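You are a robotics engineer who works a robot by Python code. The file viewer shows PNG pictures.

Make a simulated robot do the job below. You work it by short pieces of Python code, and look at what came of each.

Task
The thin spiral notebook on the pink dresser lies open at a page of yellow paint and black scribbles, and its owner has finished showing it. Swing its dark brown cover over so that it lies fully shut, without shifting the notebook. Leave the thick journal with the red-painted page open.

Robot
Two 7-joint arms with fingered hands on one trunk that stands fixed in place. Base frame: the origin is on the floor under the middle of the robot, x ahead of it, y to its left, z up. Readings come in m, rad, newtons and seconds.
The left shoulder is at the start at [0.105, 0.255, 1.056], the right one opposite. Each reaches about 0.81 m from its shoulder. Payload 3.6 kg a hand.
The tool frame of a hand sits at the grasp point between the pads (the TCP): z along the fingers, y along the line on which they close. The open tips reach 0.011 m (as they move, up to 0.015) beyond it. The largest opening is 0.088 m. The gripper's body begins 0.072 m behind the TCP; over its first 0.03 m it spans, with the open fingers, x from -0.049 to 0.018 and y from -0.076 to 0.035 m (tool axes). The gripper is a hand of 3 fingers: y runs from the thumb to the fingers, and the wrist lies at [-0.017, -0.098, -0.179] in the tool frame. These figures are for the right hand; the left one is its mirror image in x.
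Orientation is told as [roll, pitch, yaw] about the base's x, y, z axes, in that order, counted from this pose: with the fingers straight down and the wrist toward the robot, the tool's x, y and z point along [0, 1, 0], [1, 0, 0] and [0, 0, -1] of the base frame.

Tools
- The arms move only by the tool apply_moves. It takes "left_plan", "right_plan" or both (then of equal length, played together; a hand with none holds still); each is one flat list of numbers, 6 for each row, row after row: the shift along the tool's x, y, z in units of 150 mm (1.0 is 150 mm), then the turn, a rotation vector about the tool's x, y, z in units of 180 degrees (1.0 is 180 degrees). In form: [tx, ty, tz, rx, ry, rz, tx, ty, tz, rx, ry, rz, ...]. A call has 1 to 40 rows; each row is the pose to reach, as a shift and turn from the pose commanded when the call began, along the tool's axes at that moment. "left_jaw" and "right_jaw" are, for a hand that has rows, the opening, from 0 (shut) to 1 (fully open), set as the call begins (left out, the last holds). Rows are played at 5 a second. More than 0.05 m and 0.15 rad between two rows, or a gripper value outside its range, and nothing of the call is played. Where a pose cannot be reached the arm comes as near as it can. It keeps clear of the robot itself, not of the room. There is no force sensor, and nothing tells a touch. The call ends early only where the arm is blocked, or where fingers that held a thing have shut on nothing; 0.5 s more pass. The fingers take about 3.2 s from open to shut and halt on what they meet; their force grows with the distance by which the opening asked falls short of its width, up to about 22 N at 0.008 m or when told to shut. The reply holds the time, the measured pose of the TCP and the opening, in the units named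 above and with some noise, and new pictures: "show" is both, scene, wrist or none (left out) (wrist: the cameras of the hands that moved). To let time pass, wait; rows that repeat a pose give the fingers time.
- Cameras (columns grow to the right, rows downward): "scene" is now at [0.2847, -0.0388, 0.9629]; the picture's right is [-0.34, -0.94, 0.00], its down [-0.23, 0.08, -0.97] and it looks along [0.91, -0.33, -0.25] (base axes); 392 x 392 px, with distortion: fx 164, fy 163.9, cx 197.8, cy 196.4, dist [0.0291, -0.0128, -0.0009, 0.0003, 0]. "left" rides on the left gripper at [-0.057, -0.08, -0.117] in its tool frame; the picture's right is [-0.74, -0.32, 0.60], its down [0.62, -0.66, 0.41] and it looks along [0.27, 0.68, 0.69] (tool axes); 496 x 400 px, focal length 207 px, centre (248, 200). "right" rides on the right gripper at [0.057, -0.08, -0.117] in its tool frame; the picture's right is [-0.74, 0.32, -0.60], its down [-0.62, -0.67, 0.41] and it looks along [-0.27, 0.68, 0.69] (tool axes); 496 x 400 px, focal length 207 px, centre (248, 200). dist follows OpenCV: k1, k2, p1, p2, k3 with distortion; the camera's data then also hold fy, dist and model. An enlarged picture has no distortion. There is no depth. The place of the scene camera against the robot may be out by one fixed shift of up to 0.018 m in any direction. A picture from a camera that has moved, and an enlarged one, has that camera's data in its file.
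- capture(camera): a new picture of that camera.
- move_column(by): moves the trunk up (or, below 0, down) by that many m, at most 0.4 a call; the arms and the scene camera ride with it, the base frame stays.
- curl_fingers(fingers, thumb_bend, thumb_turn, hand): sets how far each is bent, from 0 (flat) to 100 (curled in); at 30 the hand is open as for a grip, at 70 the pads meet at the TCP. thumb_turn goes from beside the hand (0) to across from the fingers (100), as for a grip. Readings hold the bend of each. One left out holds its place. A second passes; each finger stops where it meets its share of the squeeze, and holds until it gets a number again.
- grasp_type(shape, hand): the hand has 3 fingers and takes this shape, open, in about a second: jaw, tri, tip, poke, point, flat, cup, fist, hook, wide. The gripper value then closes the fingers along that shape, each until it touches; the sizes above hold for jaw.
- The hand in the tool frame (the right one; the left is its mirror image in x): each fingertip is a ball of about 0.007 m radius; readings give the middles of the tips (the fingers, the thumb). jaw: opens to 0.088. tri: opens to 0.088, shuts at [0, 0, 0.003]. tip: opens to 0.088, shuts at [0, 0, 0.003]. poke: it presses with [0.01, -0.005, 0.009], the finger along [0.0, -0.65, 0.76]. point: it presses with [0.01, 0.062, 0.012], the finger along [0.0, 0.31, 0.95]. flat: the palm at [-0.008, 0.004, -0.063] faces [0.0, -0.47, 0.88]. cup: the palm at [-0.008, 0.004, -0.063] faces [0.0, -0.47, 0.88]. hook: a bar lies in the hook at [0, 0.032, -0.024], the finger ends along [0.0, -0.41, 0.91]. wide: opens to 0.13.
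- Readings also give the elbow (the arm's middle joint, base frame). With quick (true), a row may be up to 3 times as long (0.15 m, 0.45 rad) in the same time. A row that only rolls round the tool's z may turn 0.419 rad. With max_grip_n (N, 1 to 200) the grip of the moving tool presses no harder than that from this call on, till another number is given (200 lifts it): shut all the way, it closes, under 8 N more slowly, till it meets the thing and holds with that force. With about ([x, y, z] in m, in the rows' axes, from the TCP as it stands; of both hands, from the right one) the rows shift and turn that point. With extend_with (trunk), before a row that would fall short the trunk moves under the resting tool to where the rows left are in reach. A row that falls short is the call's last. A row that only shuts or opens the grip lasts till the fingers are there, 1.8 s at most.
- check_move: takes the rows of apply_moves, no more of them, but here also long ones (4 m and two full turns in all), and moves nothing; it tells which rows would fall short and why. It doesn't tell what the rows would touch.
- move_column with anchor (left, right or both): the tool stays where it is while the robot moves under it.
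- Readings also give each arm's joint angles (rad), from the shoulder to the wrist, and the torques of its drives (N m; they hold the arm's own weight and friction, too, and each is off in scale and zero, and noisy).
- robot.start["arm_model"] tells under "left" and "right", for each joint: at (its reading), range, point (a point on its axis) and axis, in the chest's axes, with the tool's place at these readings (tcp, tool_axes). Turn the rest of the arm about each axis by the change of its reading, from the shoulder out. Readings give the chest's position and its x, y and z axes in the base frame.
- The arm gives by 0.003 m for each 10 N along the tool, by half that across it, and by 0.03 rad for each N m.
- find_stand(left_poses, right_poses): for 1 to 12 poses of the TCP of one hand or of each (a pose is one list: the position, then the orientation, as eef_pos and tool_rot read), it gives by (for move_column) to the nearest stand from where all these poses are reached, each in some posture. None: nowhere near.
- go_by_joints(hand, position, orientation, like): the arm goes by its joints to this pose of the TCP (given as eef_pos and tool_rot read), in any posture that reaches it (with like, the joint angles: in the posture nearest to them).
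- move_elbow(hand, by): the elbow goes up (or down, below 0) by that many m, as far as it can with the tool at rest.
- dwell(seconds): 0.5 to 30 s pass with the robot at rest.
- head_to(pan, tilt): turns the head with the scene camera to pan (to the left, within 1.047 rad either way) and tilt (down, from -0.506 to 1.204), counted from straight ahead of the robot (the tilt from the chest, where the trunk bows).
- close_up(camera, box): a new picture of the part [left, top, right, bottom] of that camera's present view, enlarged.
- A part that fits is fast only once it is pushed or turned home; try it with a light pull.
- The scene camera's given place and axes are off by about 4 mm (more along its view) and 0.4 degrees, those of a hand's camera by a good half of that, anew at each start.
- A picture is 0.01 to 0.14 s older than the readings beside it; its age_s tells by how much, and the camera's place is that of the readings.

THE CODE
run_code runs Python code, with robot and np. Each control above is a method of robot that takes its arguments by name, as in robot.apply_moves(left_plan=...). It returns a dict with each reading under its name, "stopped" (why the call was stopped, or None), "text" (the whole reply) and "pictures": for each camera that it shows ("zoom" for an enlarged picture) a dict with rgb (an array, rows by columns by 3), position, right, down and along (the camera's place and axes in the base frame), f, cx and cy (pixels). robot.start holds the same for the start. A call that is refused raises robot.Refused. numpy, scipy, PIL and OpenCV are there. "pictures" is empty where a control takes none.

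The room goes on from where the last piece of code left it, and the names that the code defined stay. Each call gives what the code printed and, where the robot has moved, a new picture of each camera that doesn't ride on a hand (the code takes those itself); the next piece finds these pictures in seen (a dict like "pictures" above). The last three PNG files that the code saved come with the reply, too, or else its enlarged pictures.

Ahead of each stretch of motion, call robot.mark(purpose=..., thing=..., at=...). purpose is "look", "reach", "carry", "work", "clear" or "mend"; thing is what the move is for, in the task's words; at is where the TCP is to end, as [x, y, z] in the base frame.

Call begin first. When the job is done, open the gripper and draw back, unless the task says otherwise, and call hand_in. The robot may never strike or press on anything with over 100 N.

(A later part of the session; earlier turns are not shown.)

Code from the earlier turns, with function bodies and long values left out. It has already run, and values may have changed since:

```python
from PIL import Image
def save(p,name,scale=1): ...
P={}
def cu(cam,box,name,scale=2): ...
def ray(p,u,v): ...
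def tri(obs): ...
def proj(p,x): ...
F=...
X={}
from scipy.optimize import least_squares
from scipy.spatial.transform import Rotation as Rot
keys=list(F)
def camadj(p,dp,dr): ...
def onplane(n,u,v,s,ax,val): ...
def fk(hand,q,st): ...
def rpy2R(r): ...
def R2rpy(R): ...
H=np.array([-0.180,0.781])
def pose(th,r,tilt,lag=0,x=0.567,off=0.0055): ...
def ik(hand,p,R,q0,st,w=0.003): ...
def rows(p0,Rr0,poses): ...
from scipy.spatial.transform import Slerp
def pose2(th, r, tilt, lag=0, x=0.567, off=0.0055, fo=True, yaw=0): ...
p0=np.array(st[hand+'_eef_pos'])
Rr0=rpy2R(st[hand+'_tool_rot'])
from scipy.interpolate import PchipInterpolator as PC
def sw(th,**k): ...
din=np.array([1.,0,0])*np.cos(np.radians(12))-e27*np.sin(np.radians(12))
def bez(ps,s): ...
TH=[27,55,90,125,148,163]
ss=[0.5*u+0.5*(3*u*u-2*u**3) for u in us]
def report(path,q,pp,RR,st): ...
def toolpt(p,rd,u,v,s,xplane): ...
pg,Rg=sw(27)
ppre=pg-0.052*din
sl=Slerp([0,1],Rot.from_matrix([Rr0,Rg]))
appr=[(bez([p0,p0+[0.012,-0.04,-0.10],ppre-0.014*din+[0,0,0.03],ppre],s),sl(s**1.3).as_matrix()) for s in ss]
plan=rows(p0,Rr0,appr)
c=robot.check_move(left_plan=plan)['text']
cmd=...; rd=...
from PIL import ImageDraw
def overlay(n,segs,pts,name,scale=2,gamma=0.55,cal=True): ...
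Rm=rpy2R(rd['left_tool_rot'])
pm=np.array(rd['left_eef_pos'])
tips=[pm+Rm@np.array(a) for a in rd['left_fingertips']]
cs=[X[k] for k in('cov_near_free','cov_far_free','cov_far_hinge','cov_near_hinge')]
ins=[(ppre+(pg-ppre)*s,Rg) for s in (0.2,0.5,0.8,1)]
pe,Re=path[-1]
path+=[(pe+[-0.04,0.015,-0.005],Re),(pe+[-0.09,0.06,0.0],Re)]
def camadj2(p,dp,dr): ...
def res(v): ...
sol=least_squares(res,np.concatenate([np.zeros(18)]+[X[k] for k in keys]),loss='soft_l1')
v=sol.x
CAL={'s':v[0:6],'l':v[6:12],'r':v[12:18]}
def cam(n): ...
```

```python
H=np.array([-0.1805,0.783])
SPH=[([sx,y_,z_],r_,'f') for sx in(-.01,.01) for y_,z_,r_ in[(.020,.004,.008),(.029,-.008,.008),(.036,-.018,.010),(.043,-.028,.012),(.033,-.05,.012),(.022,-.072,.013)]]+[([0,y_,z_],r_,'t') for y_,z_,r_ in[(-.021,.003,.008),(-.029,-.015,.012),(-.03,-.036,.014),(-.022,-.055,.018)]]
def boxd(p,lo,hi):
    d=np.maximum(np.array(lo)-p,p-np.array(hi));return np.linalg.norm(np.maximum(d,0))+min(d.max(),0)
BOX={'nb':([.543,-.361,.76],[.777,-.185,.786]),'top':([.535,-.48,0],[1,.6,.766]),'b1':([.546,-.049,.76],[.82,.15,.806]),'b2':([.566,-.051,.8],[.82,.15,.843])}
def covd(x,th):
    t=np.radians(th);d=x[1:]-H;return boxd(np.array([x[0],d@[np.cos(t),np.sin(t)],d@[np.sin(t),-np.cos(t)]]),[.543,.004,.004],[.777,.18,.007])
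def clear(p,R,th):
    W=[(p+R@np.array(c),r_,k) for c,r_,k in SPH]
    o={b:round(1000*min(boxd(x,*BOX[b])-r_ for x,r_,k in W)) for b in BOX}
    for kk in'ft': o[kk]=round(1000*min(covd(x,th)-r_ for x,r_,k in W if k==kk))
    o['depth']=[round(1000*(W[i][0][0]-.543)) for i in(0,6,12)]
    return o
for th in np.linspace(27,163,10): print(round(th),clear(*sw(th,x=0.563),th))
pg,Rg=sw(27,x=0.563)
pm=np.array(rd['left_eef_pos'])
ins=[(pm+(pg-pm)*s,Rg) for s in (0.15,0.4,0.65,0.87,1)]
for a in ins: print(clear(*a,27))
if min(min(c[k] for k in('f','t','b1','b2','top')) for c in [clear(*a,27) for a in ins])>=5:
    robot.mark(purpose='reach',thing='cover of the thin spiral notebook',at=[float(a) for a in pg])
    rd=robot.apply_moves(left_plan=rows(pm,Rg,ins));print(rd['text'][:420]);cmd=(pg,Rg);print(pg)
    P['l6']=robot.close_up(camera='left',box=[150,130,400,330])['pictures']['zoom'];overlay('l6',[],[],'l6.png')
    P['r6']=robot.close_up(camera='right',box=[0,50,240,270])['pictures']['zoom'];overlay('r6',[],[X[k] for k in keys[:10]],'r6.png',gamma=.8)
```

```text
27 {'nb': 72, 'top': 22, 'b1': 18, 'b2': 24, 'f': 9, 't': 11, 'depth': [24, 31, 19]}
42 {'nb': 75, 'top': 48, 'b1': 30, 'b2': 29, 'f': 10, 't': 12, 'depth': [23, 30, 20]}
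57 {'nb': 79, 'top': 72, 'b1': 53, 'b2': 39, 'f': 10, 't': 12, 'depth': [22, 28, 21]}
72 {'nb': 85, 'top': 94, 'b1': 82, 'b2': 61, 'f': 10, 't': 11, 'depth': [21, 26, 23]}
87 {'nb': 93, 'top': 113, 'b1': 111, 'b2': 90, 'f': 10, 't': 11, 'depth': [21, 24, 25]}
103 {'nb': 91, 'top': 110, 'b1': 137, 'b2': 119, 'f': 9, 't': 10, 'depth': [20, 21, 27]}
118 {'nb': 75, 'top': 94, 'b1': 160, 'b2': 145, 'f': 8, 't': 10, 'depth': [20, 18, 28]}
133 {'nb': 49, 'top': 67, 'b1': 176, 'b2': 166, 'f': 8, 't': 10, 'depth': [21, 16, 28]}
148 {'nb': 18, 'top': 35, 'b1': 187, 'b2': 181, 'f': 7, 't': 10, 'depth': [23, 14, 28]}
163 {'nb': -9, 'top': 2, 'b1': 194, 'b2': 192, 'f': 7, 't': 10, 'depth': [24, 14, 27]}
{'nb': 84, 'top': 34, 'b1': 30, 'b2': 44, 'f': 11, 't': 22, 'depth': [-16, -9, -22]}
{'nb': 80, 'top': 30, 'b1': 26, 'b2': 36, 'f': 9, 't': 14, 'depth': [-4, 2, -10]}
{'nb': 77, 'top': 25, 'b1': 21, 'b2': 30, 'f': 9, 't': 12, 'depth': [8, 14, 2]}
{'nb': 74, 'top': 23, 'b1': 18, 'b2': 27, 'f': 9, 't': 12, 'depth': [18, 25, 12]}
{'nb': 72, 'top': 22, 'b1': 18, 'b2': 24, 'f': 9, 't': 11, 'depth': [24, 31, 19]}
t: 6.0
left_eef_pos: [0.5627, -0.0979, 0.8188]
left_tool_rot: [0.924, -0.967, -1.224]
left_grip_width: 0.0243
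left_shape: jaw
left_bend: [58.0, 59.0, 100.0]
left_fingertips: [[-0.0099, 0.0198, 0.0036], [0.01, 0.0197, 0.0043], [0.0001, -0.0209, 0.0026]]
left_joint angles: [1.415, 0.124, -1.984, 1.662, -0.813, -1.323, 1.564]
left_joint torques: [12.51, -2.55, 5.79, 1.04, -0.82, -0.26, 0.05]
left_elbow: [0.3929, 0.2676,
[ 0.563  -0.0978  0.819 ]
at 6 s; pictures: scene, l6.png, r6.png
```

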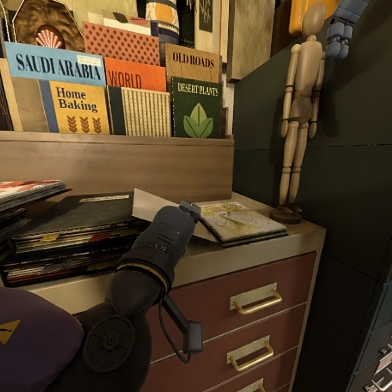

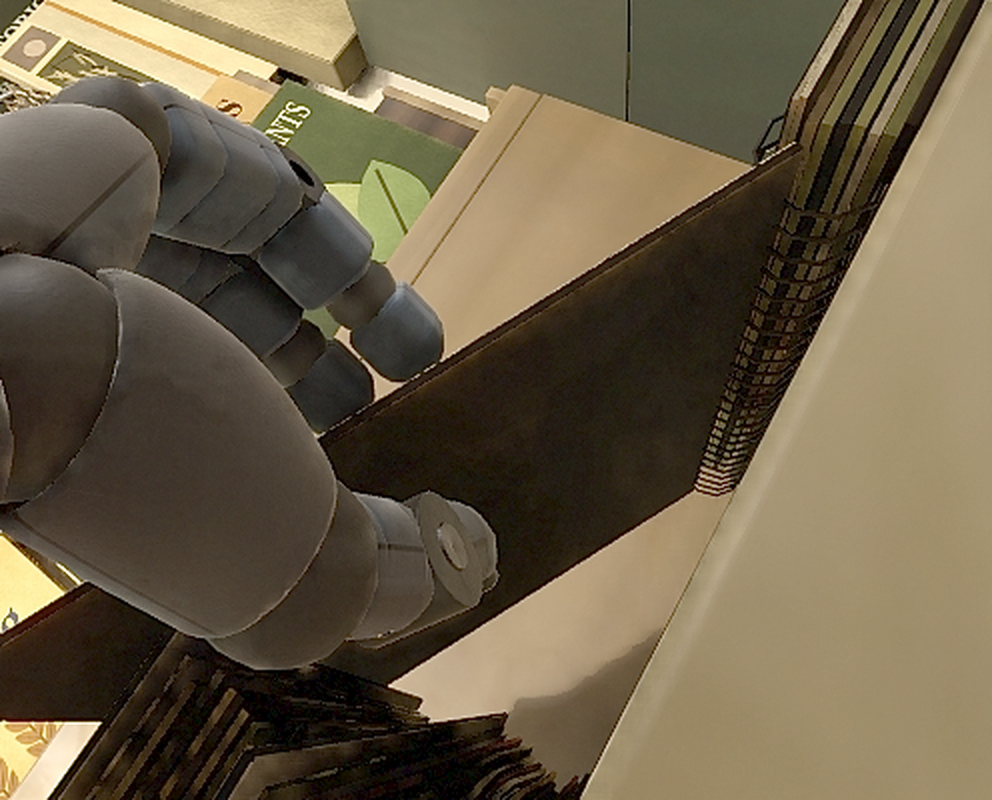

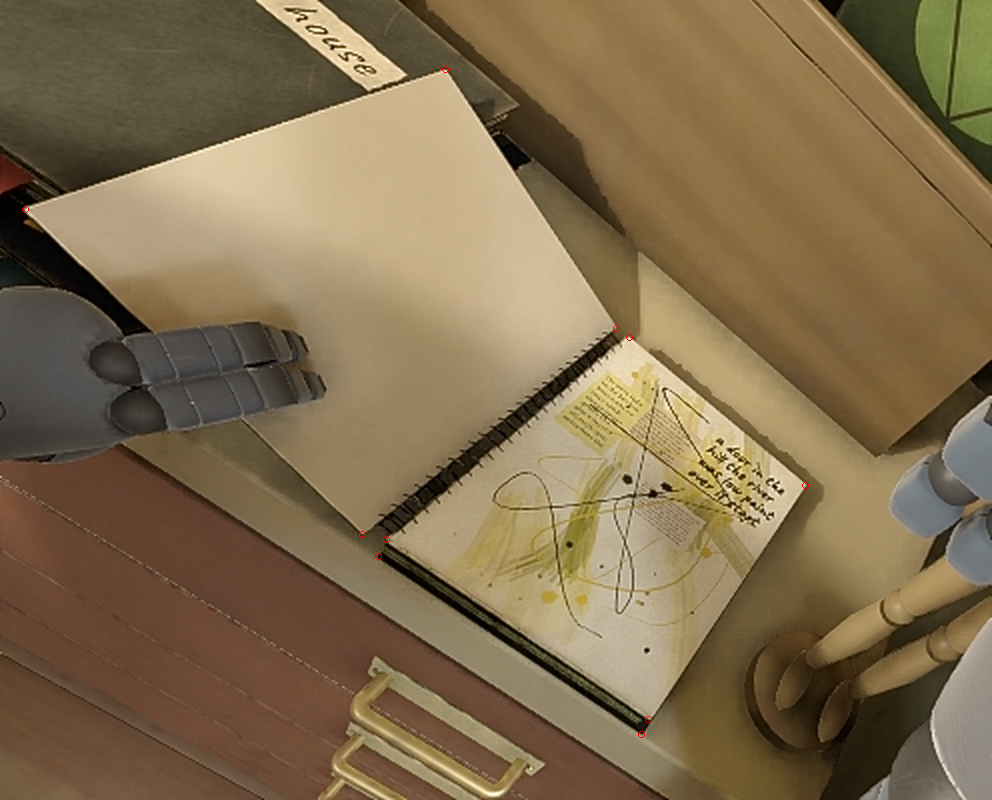

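```python
TH=[27,55,90,125,148,160]
fr=PC(TH,[0.090,0.095,0.112,0.126,0.128,0.128])
ftilt=PC(TH,[12,5,-7,-17,-21,-22])
flag=PC(TH,[2,-2,-6,-11,-14,-15])
fyaw=PC(TH,[20,18,8,-10,-24,-32])
fx=PC([27,115,140,160],[0.563,0.563,0.559,0.552])
def swx(th): return sw(th,x=float(fx(th)))
ths1=[30,35,41,48,55,62,68,72]
ths2=[76,82,89,96,103,110,117,124,131,138,144,149,153,157,160]
pe,Re=swx(160)
outp=[(pe+np.array(d),Re) for d in([-.004,.001,-.003],[-.009,.002,-.006],[-.014,.003,-.009],[-.020,.005,-.011],[-.030,.009,-.011],[-.045,.02,-.004],[-.062,.04,.012],[-.072,.06,.03])]
for th in ths2[-7:]: print(th,swx(th)[0],clear(*swx(th),th))
for a in outp: print(a[0],clear(*a,160),a[0]+a[1]@SPH[0][0])
c=robot.check_move(left_plan=rows(*cmd,[swx(t) for t in ths1+ths2]+outp))['text'];print(c)
if 'short' not in c:
    path=[swx(t) for t in ths1]
    robot.mark(purpose='work',thing='cover of the thin spiral notebook',at=[float(a) for a in path[-1][0]])
    rd=robot.apply_moves(left_plan=rows(*cmd,path));print(rd['text'][:440]);cmd=path[-1];print(cmd[0])
    P['l7']=robot.capture(camera='left')['pictures']['left'];overlay('l7',[],[],'l7.png')
    P['r7']=robot.close_up(camera='right',box=[0,50,240,270])['pictures']['zoom'];overlay('r7',[],[X[k] for k in keys[:10]],'r7.png',gamma=.8)
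```

```text
131 [ 0.561  -0.2595  0.8823] {'nb': 55, 'top': 73, 'b1': 176, 'b2': 166, 'f': 8, 't': 10, 'depth': [18, 13, 27]}
138 [ 0.5594 -0.2716  0.8724] {'nb': 42, 'top': 59, 'b1': 183, 'b2': 174, 'f': 8, 't': 9, 'depth': [17, 11, 26]}
144 [ 0.558  -0.2808  0.8626] {'nb': 31, 'top': 47, 'b1': 188, 'b2': 180, 'f': 8, 't': 9, 'depth': [16, 8, 24]}
149 [ 0.5564 -0.2874  0.8536] {'nb': 22, 'top': 37, 'b1': 191, 'b2': 185, 'f': 8, 't': 10, 'depth': [14, 6, 23]}
153 [ 0.5549 -0.2921  0.846 ] {'nb': 16, 'top': 29, 'b1': 193, 'b2': 188, 'f': 8, 't': 10, 'depth': [13, 4, 21]}
157 [ 0.5533 -0.2962  0.8381] {'nb': 10, 'top': 21, 'b1': 196, 'b2': 192, 'f': 8, 't': 10, 'depth': [12, 2, 19]}
160 [ 0.552  -0.2989  0.8319] {'nb': 5, 'top': 16, 'b1': 197, 'b2': 194, 'f': 8, 't': 10, 'depth': [11, 0, 18]}
[ 0.548  -0.2979  0.8289] {'nb': 6, 'top': 15, 'b1': 196, 'b2': 194, 'f': 11, 't': 7, 'depth': [7, -4, 14]} [ 0.5501 -0.3008  0.8065]
[ 0.543  -0.2969  0.8259] {'nb': 6, 'top': 17, 'b1': 195, 'b2': 194, 'f': 15, 't': 5, 'depth': [2, -9, 9]} [ 0.5451 -0.2998  0.8035]
[ 0.538  -0.2959  0.8229] {'nb': 7, 'top': 17, 'b1': 195, 'b2': 195, 'f': 19, 't': 2, 'depth': [-3, -14, 4]} [ 0.5401 -0.2988  0.8005]
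[ 0.532  -0.2939  0.8209] {'nb': 7, 'top': 20, 'b1': 194, 'b2': 195, 'f': 23, 't': 1, 'depth': [-9, -20, -2]} [ 0.5341 -0.2968  0.7985]
[ 0.522  -0.2899  0.8209] {'nb': 15, 'top': 26, 'b1': 193, 'b2': 195, 'f': 26, 't': 8, 'depth': [-19, -30, -12]} [ 0.5241 -0.2928  0.7985]
[ 0.507  -0.2789  0.8279] {'nb': 31, 'top': 39, 'b1': 189, 'b2': 191, 'f': 30, 't': 26, 'depth': [-34, -45, -27]} [ 0.5091 -0.2818  0.8055]
[ 0.49   -0.2589  0.8439] {'nb': 54, 'top': 62, 'b1': 182, 'b2': 183, 'f': 43, 't': 53, 'depth': [-51, -62, -44]} [ 0.4921 -0.2618  0.8215]
[ 0.48   -0.2389  0.8619] {'nb': 73, 'top': 83, 'b1': 177, 'b2': 176, 'f': 58, 't': 78, 'depth': [-61, -72, -54]} [ 0.4821 -0.2418  0.8395]
every row is in reach
left fingertips at the last pose, as now bent (base frame): [[0.482, -0.242, 0.839], [0.471, -0.256, 0.848], [0.489, -0.233, 0.879]]
t: 7.9
left_eef_pos: [0.5631, -0.1442, 0.8776]
left_tool_rot: [1.33, -0.382, -1.585]
left_grip_width: 0.0264
left_shape: jaw
left_bend: [58.0, 57.0, 100.0]
left_fingertips: [[-0.0099, 0.0198, 0.0036], [0.01, 0.0197, 0.0043], [0.0009, -0.021, 0.0022]]
left_joint angles: [1.707, 0.019, -2.0, 1.737, -0.433, -1.141, 0.923]
left_joint torques: [13.84, -0.84, 6.34, 0.25, -0.73, -0.4, 0.0]
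left_elbow: [0.4156, 0.2343, 1.0164]
right_eef_pos: [0
[ 0.563  -0.1436  0.8787]
at 8 s; pictures: scene, l7.png, r7.png
```

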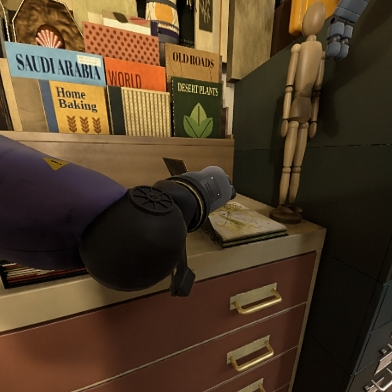

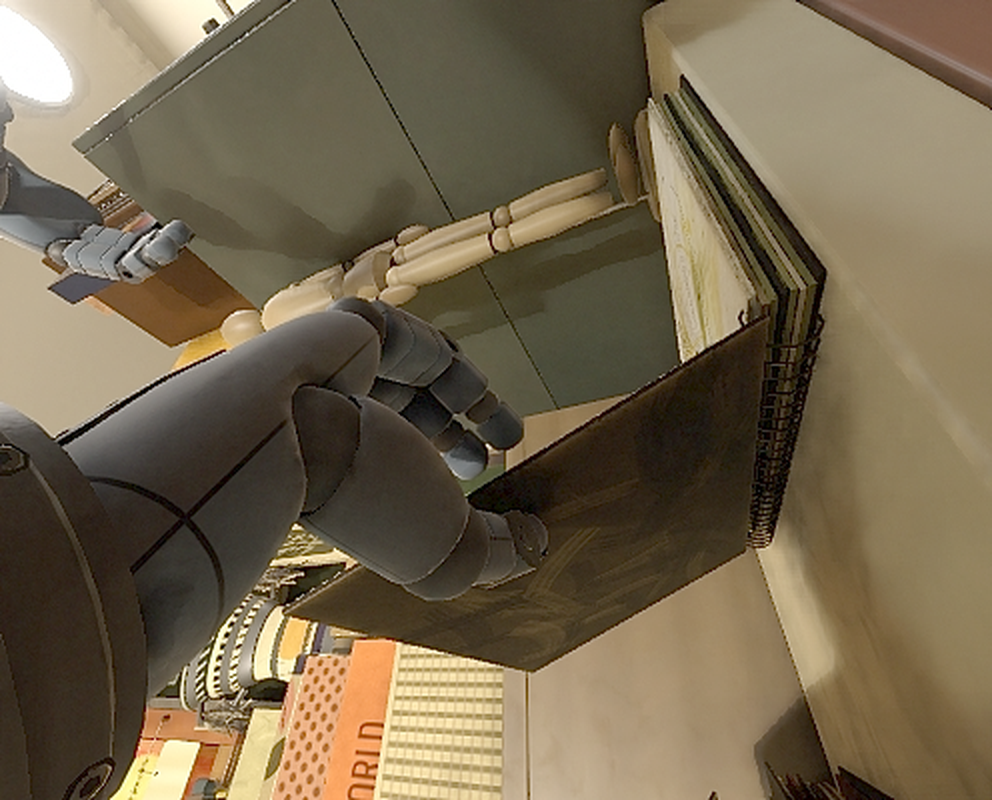

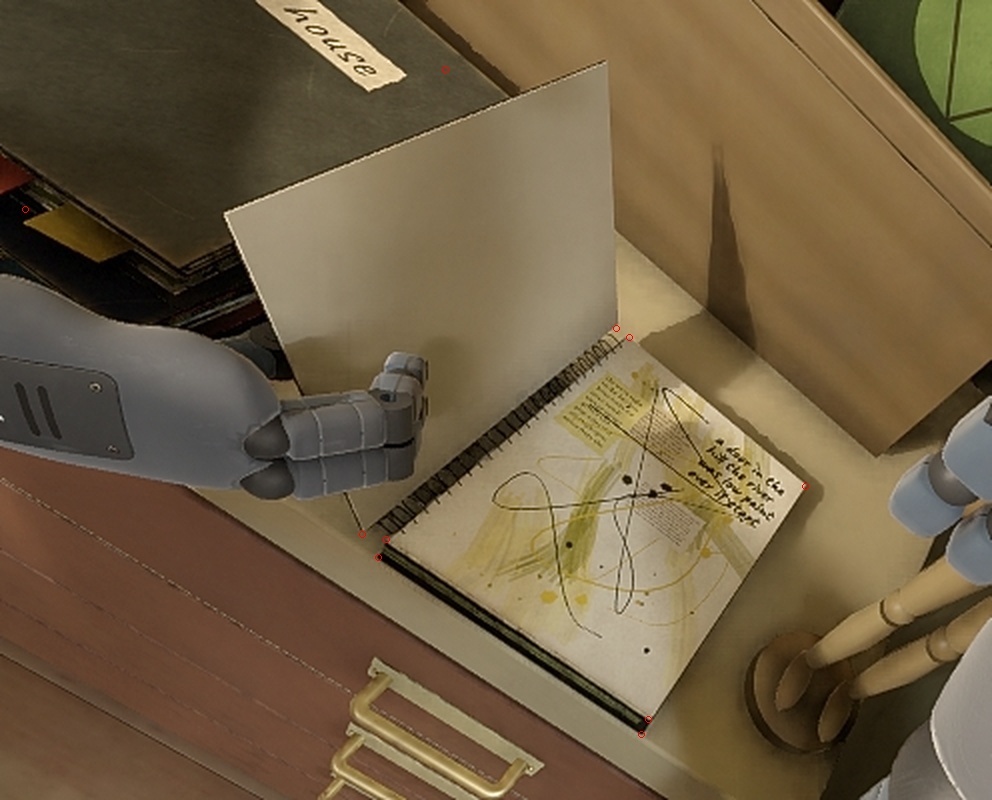

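```python
ths2=[76,82,89,96,103,110,117,124,131,138,144,149,153,156.5,159]
path=[swx(t) for t in ths2]
c=robot.check_move(left_plan=rows(*cmd,path))['text'];print(c)
if 'short' not in c:
    robot.mark(purpose='work',thing='cover of the thin spiral notebook',at=[float(a) for a in path[-1][0]])
    rd=robot.apply_moves(left_plan=rows(*cmd,path));print(rd['stopped'],rd['text'][:440]);cmd=path[-1];print(cmd[0],R2rpy(cmd[1]))
    P['l8']=robot.capture(camera='left')['pictures']['left'];overlay('l8',[],[],'l8.png')
    P['r8']=robot.close_up(camera='right',box=[0,50,240,270])['pictures']['zoom'];overlay('r8',[],[X[k] for k in keys[:10]],'r8.png',gamma=.8)
    P['s8']=robot.close_up(camera='scene',box=[170,140,350,290])['pictures']['zoom'];overlay('s8',[],[X[k] for k in keys[4:10]],'s8.png',gamma=.8)
```

```text
every row is in reach
left fingertips at the last pose, as now bent (base frame): [[0.554, -0.302, 0.811], [0.544, -0.315, 0.821], [0.56, -0.292, 0.852]]
None t: 11.9
left_eef_pos: [0.553, -0.2994, 0.8342]
left_tool_rot: [1.535, 1.041, -2.26]
left_grip_width: 0.0278
left_shape: jaw
left_bend: [58.0, 57.0, 100.0]
left_fingertips: [[-0.0103, 0.021, 0.0032], [0.0097, 0.0213, 0.0035], [-0.0008, -0.0214, 0.0022]]
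left_joint angles: [1.73, -0.405, -1.958, 1.098, 0.677, -0.471, -1.286]
left_joint torques: [13.61, -1.05, 5.62, -1.24, -0.49, 0.23, -0.02]
left_elbow: [0.3812, 0.1066, 1.0266]
right_eef_
[ 0.5524 -0.298   0.834 ] [ 1.5315  1.0452 -2.2606]
at 12 s; pictures: scene, l8.png, r8.png, s8.png
```

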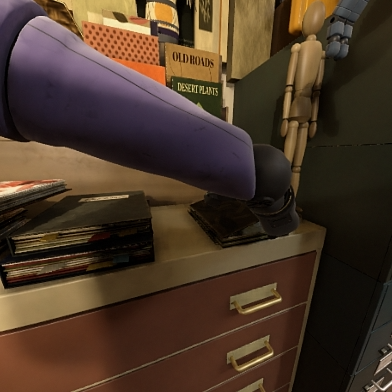

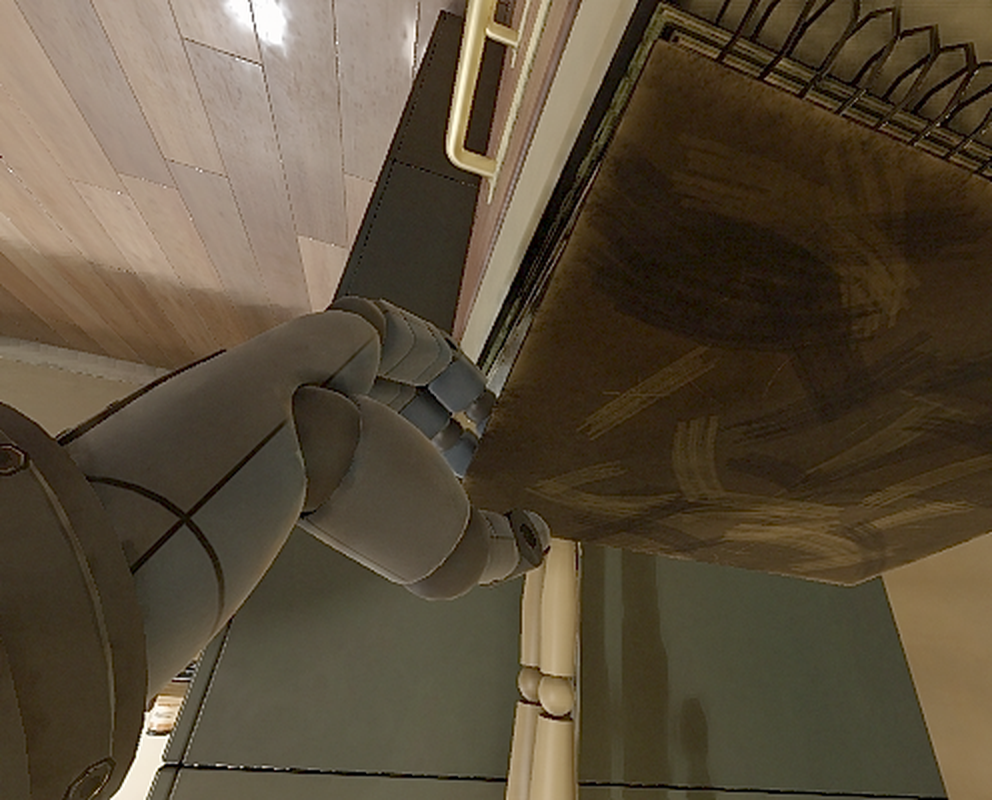

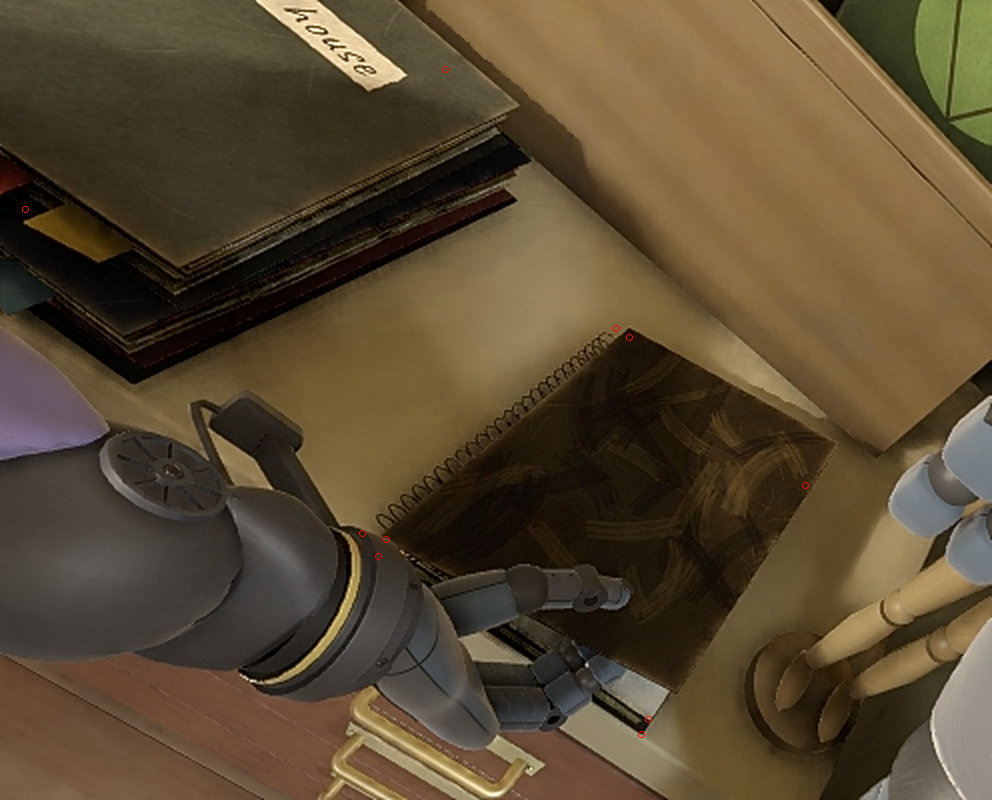

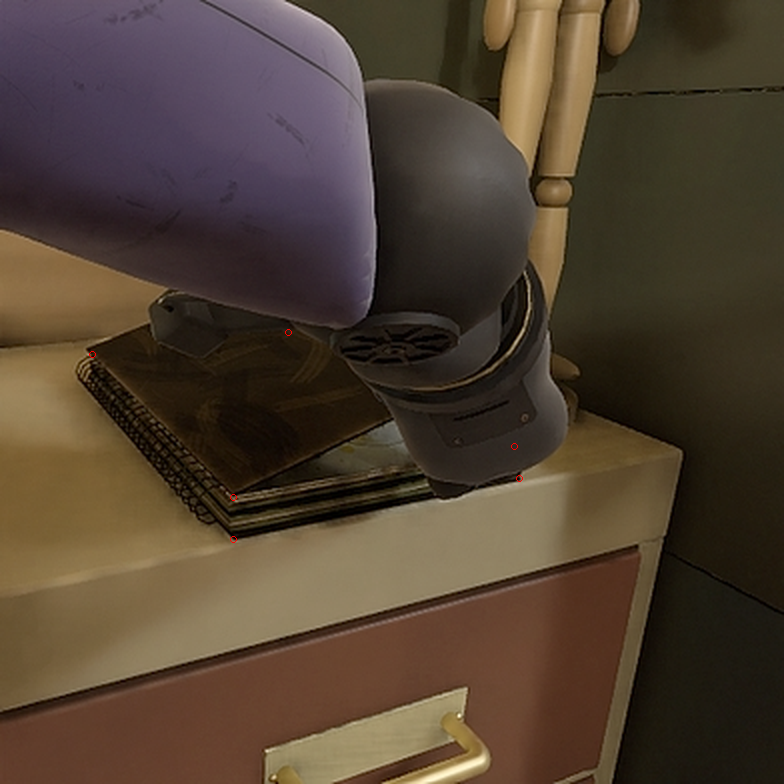

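```python
pe,Re=cmd
out1=[(pe+np.array(d),Re) for d in([-.003,.001,-.003],[-.007,.002,-.006],[-.011,.003,-.009],[-.015,.004,-.011],[-.021,.006,-.013],[-.032,.011,-.013])]
a=out1[-1][0];b=np.array([0.485,-0.20,0.94])
out2=[(bez([a,a+[-.03,.015,.015],b+[0,-.03,-.05],b],s),Rot.from_rotvec([-0.35*s,0,0]).as_matrix()@Re) for s in(.12,.28,.46,.64,.8,.93,1)]
for w in out1: print(clear(*w,172))
c=robot.check_move(left_plan=rows(*cmd,out1+out2))['text'];print(c)
if 'short' not in c:
    robot.mark(purpose='work',thing='cover of the thin spiral notebook',at=[float(k) for k in a])
    rd=robot.apply_moves(left_plan=rows(*cmd,out1));print(rd['stopped'],rd['left_eef_pos']);cmd=out1[-1]
    P['r9']=robot.close_up(camera='right',box=[0,50,240,270])['pictures']['zoom'];overlay('r9',[],[X[k] for k in keys[4:10]],'r9.png',gamma=.8)
    P['s9']=robot.close_up(camera='scene',box=[170,140,350,290])['pictures']['zoom'];overlay('s9',[],[X[k] for k in keys[4:10]],'s9.png',gamma=.8)
```

```text
{'nb': 7, 'top': 16, 'b1': 195, 'b2': 193, 'f': -6, 't': 35, 'depth': [8, -2, 16]}
{'nb': 6, 'top': 17, 'b1': 195, 'b2': 193, 'f': -9, 't': 32, 'depth': [4, -6, 12]}
{'nb': 7, 'top': 17, 'b1': 194, 'b2': 193, 'f': -7, 't': 29, 'depth': [0, -10, 8]}
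{'nb': 7, 'top': 18, 'b1': 193, 'b2': 193, 'f': -3, 't': 28, 'depth': [-4, -14, 4]}
{'nb': 8, 'top': 21, 'b1': 192, 'b2': 193, 'f': 3, 't': 26, 'depth': [-10, -20, -2]}
{'nb': 16, 'top': 27, 'b1': 191, 'b2': 193, 'f': 13, 't': 29, 'depth': [-21, -31, -13]}
every row is in reach
left fingertips at the last pose, as now bent (base frame): [[0.485, -0.211, 0.918], [0.475, -0.221, 0.932], [0.493, -0.188, 0.954]]
None [0.5207, -0.2856, 0.8202]
at 14 s; pictures: scene, r9.png, s9.png
```

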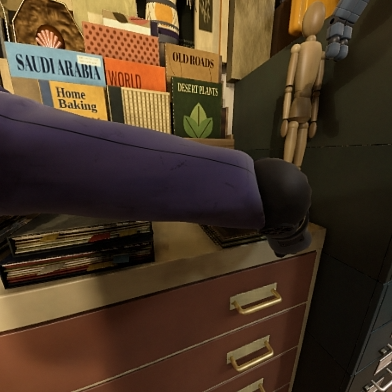

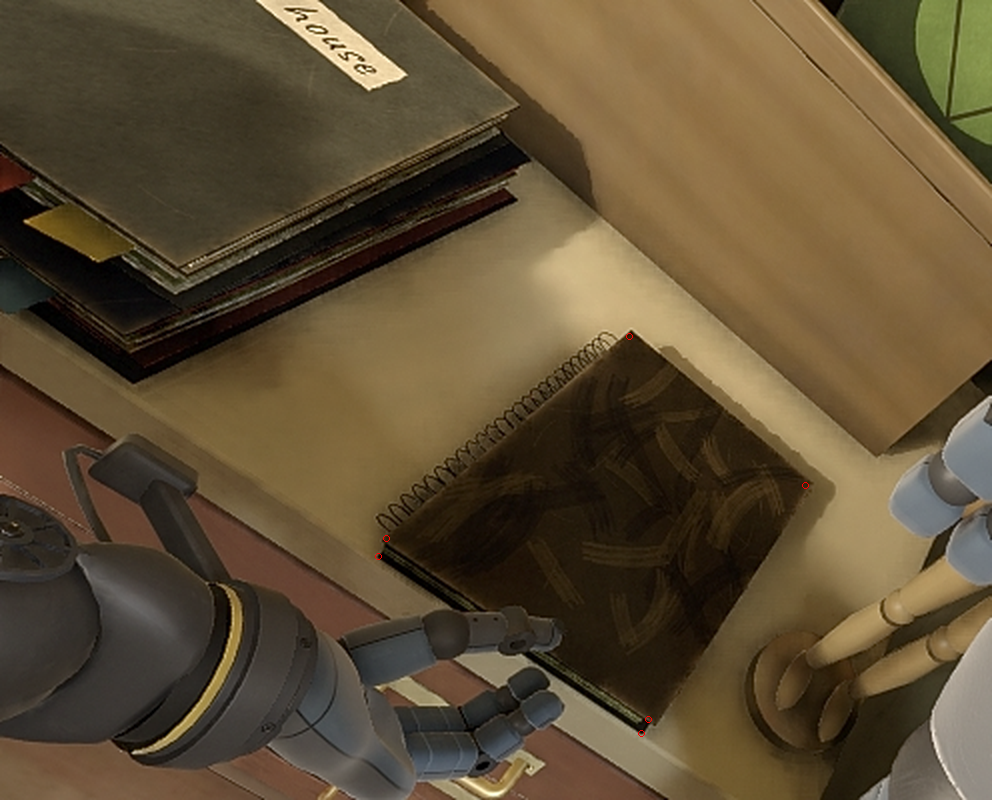

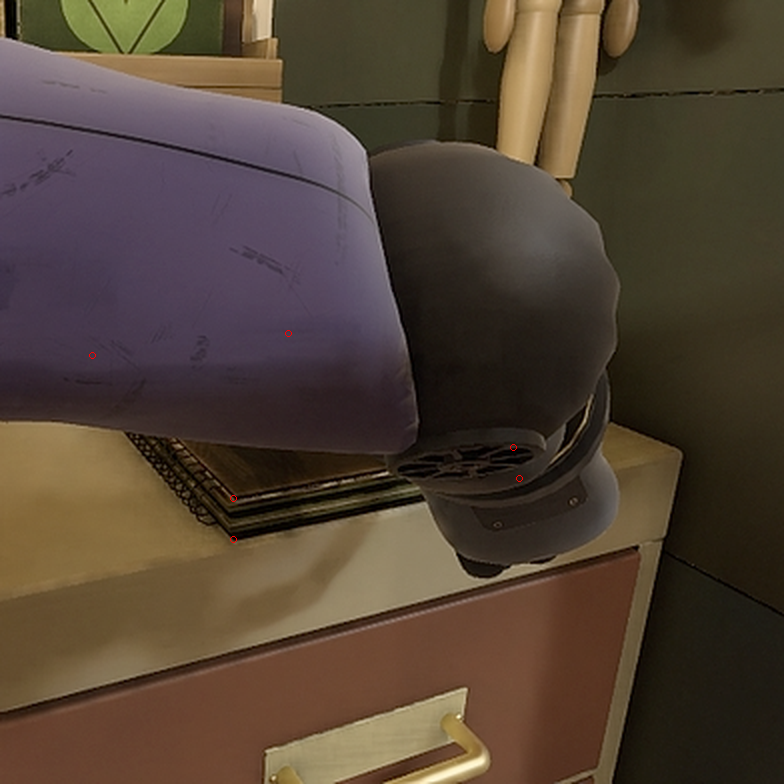

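```python
b=np.array([0.485,-0.20,0.96])
out2=[(bez([a,a+[-.03,.015,.015],b+[0,-.03,-.05],b],s),Rot.from_rotvec([-0.35*s,0,0]).as_matrix()@Re) for s in(.1,.22,.35,.48,.61,.73,.84,.93,.98,1)]
c=robot.check_move(left_plan=rows(*cmd,out2))['text'];print(c)
if 'short' not in c:
    robot.mark(purpose='clear',thing='thin spiral notebook',at=[float(k) for k in b])
    rd=robot.apply_moves(left_plan=rows(*cmd,out2),left_jaw=1.0);print(rd['stopped'],rd['left_eef_pos'],rd['left_grip_width']);cmd=out2[-1]
    P['s10']=robot.close_up(camera='scene',box=[180,170,310,270])['pictures']['zoom'];overlay('s10',[],[X[k] for k in keys[8:10]],'s10.png',2.5,gamma=.65)
    P['s11']=robot.close_up(camera='scene',box=[0,150,180,330])['pictures']['zoom'];save(P['s11'],'s11.png',2.5)
```

```text
every row is in reach
left fingertips at the last pose, as now bent (base frame): [[0.487, -0.211, 0.939], [0.476, -0.221, 0.953], [0.493, -0.188, 0.974]]
None [0.4841, -0.1984, 0.9579] 0.0821
at 16 s; pictures: scene, s10.png, s11.png
```

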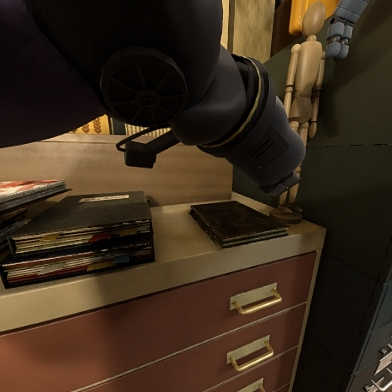

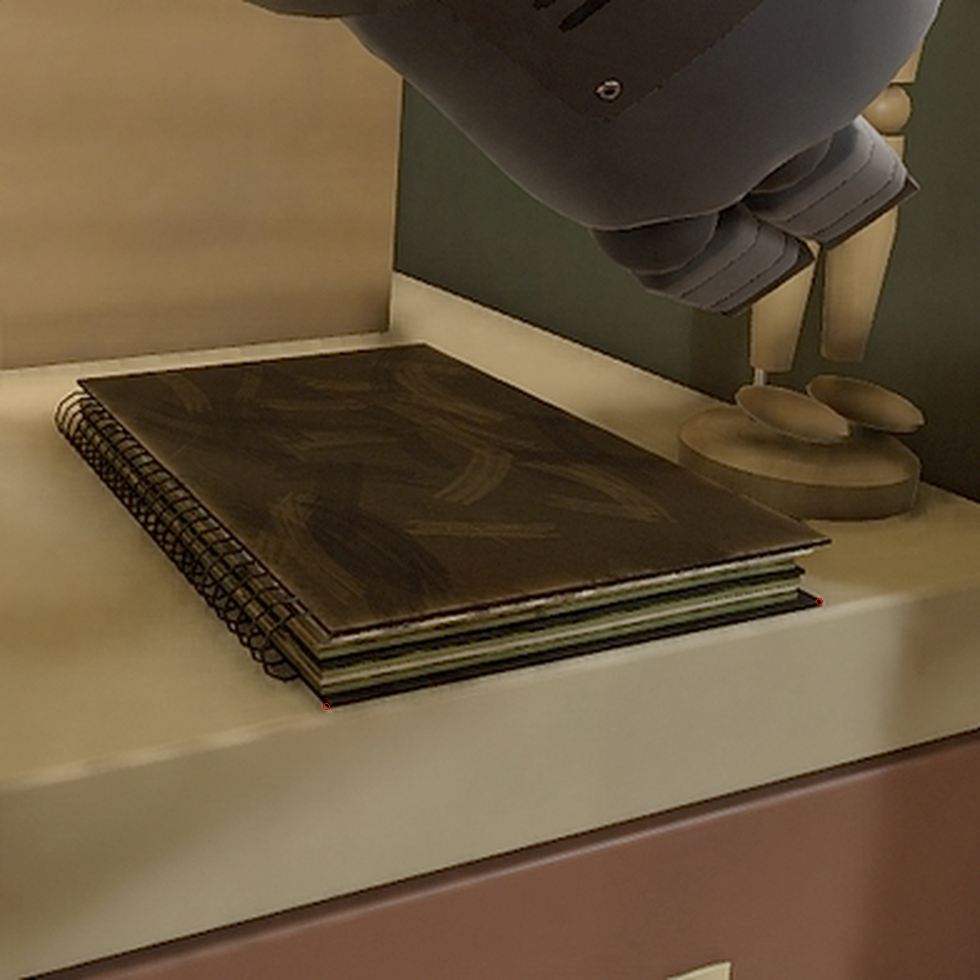

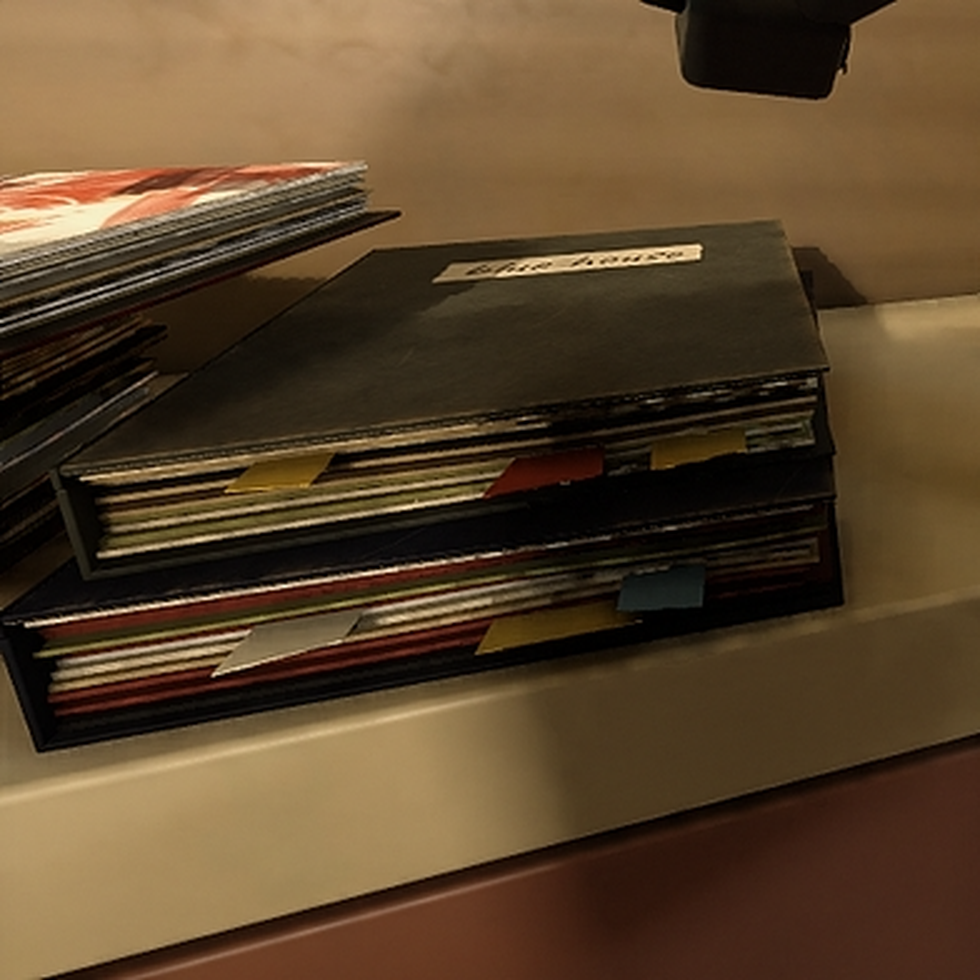

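Request:
hand_in()

```text
Handed in.
```

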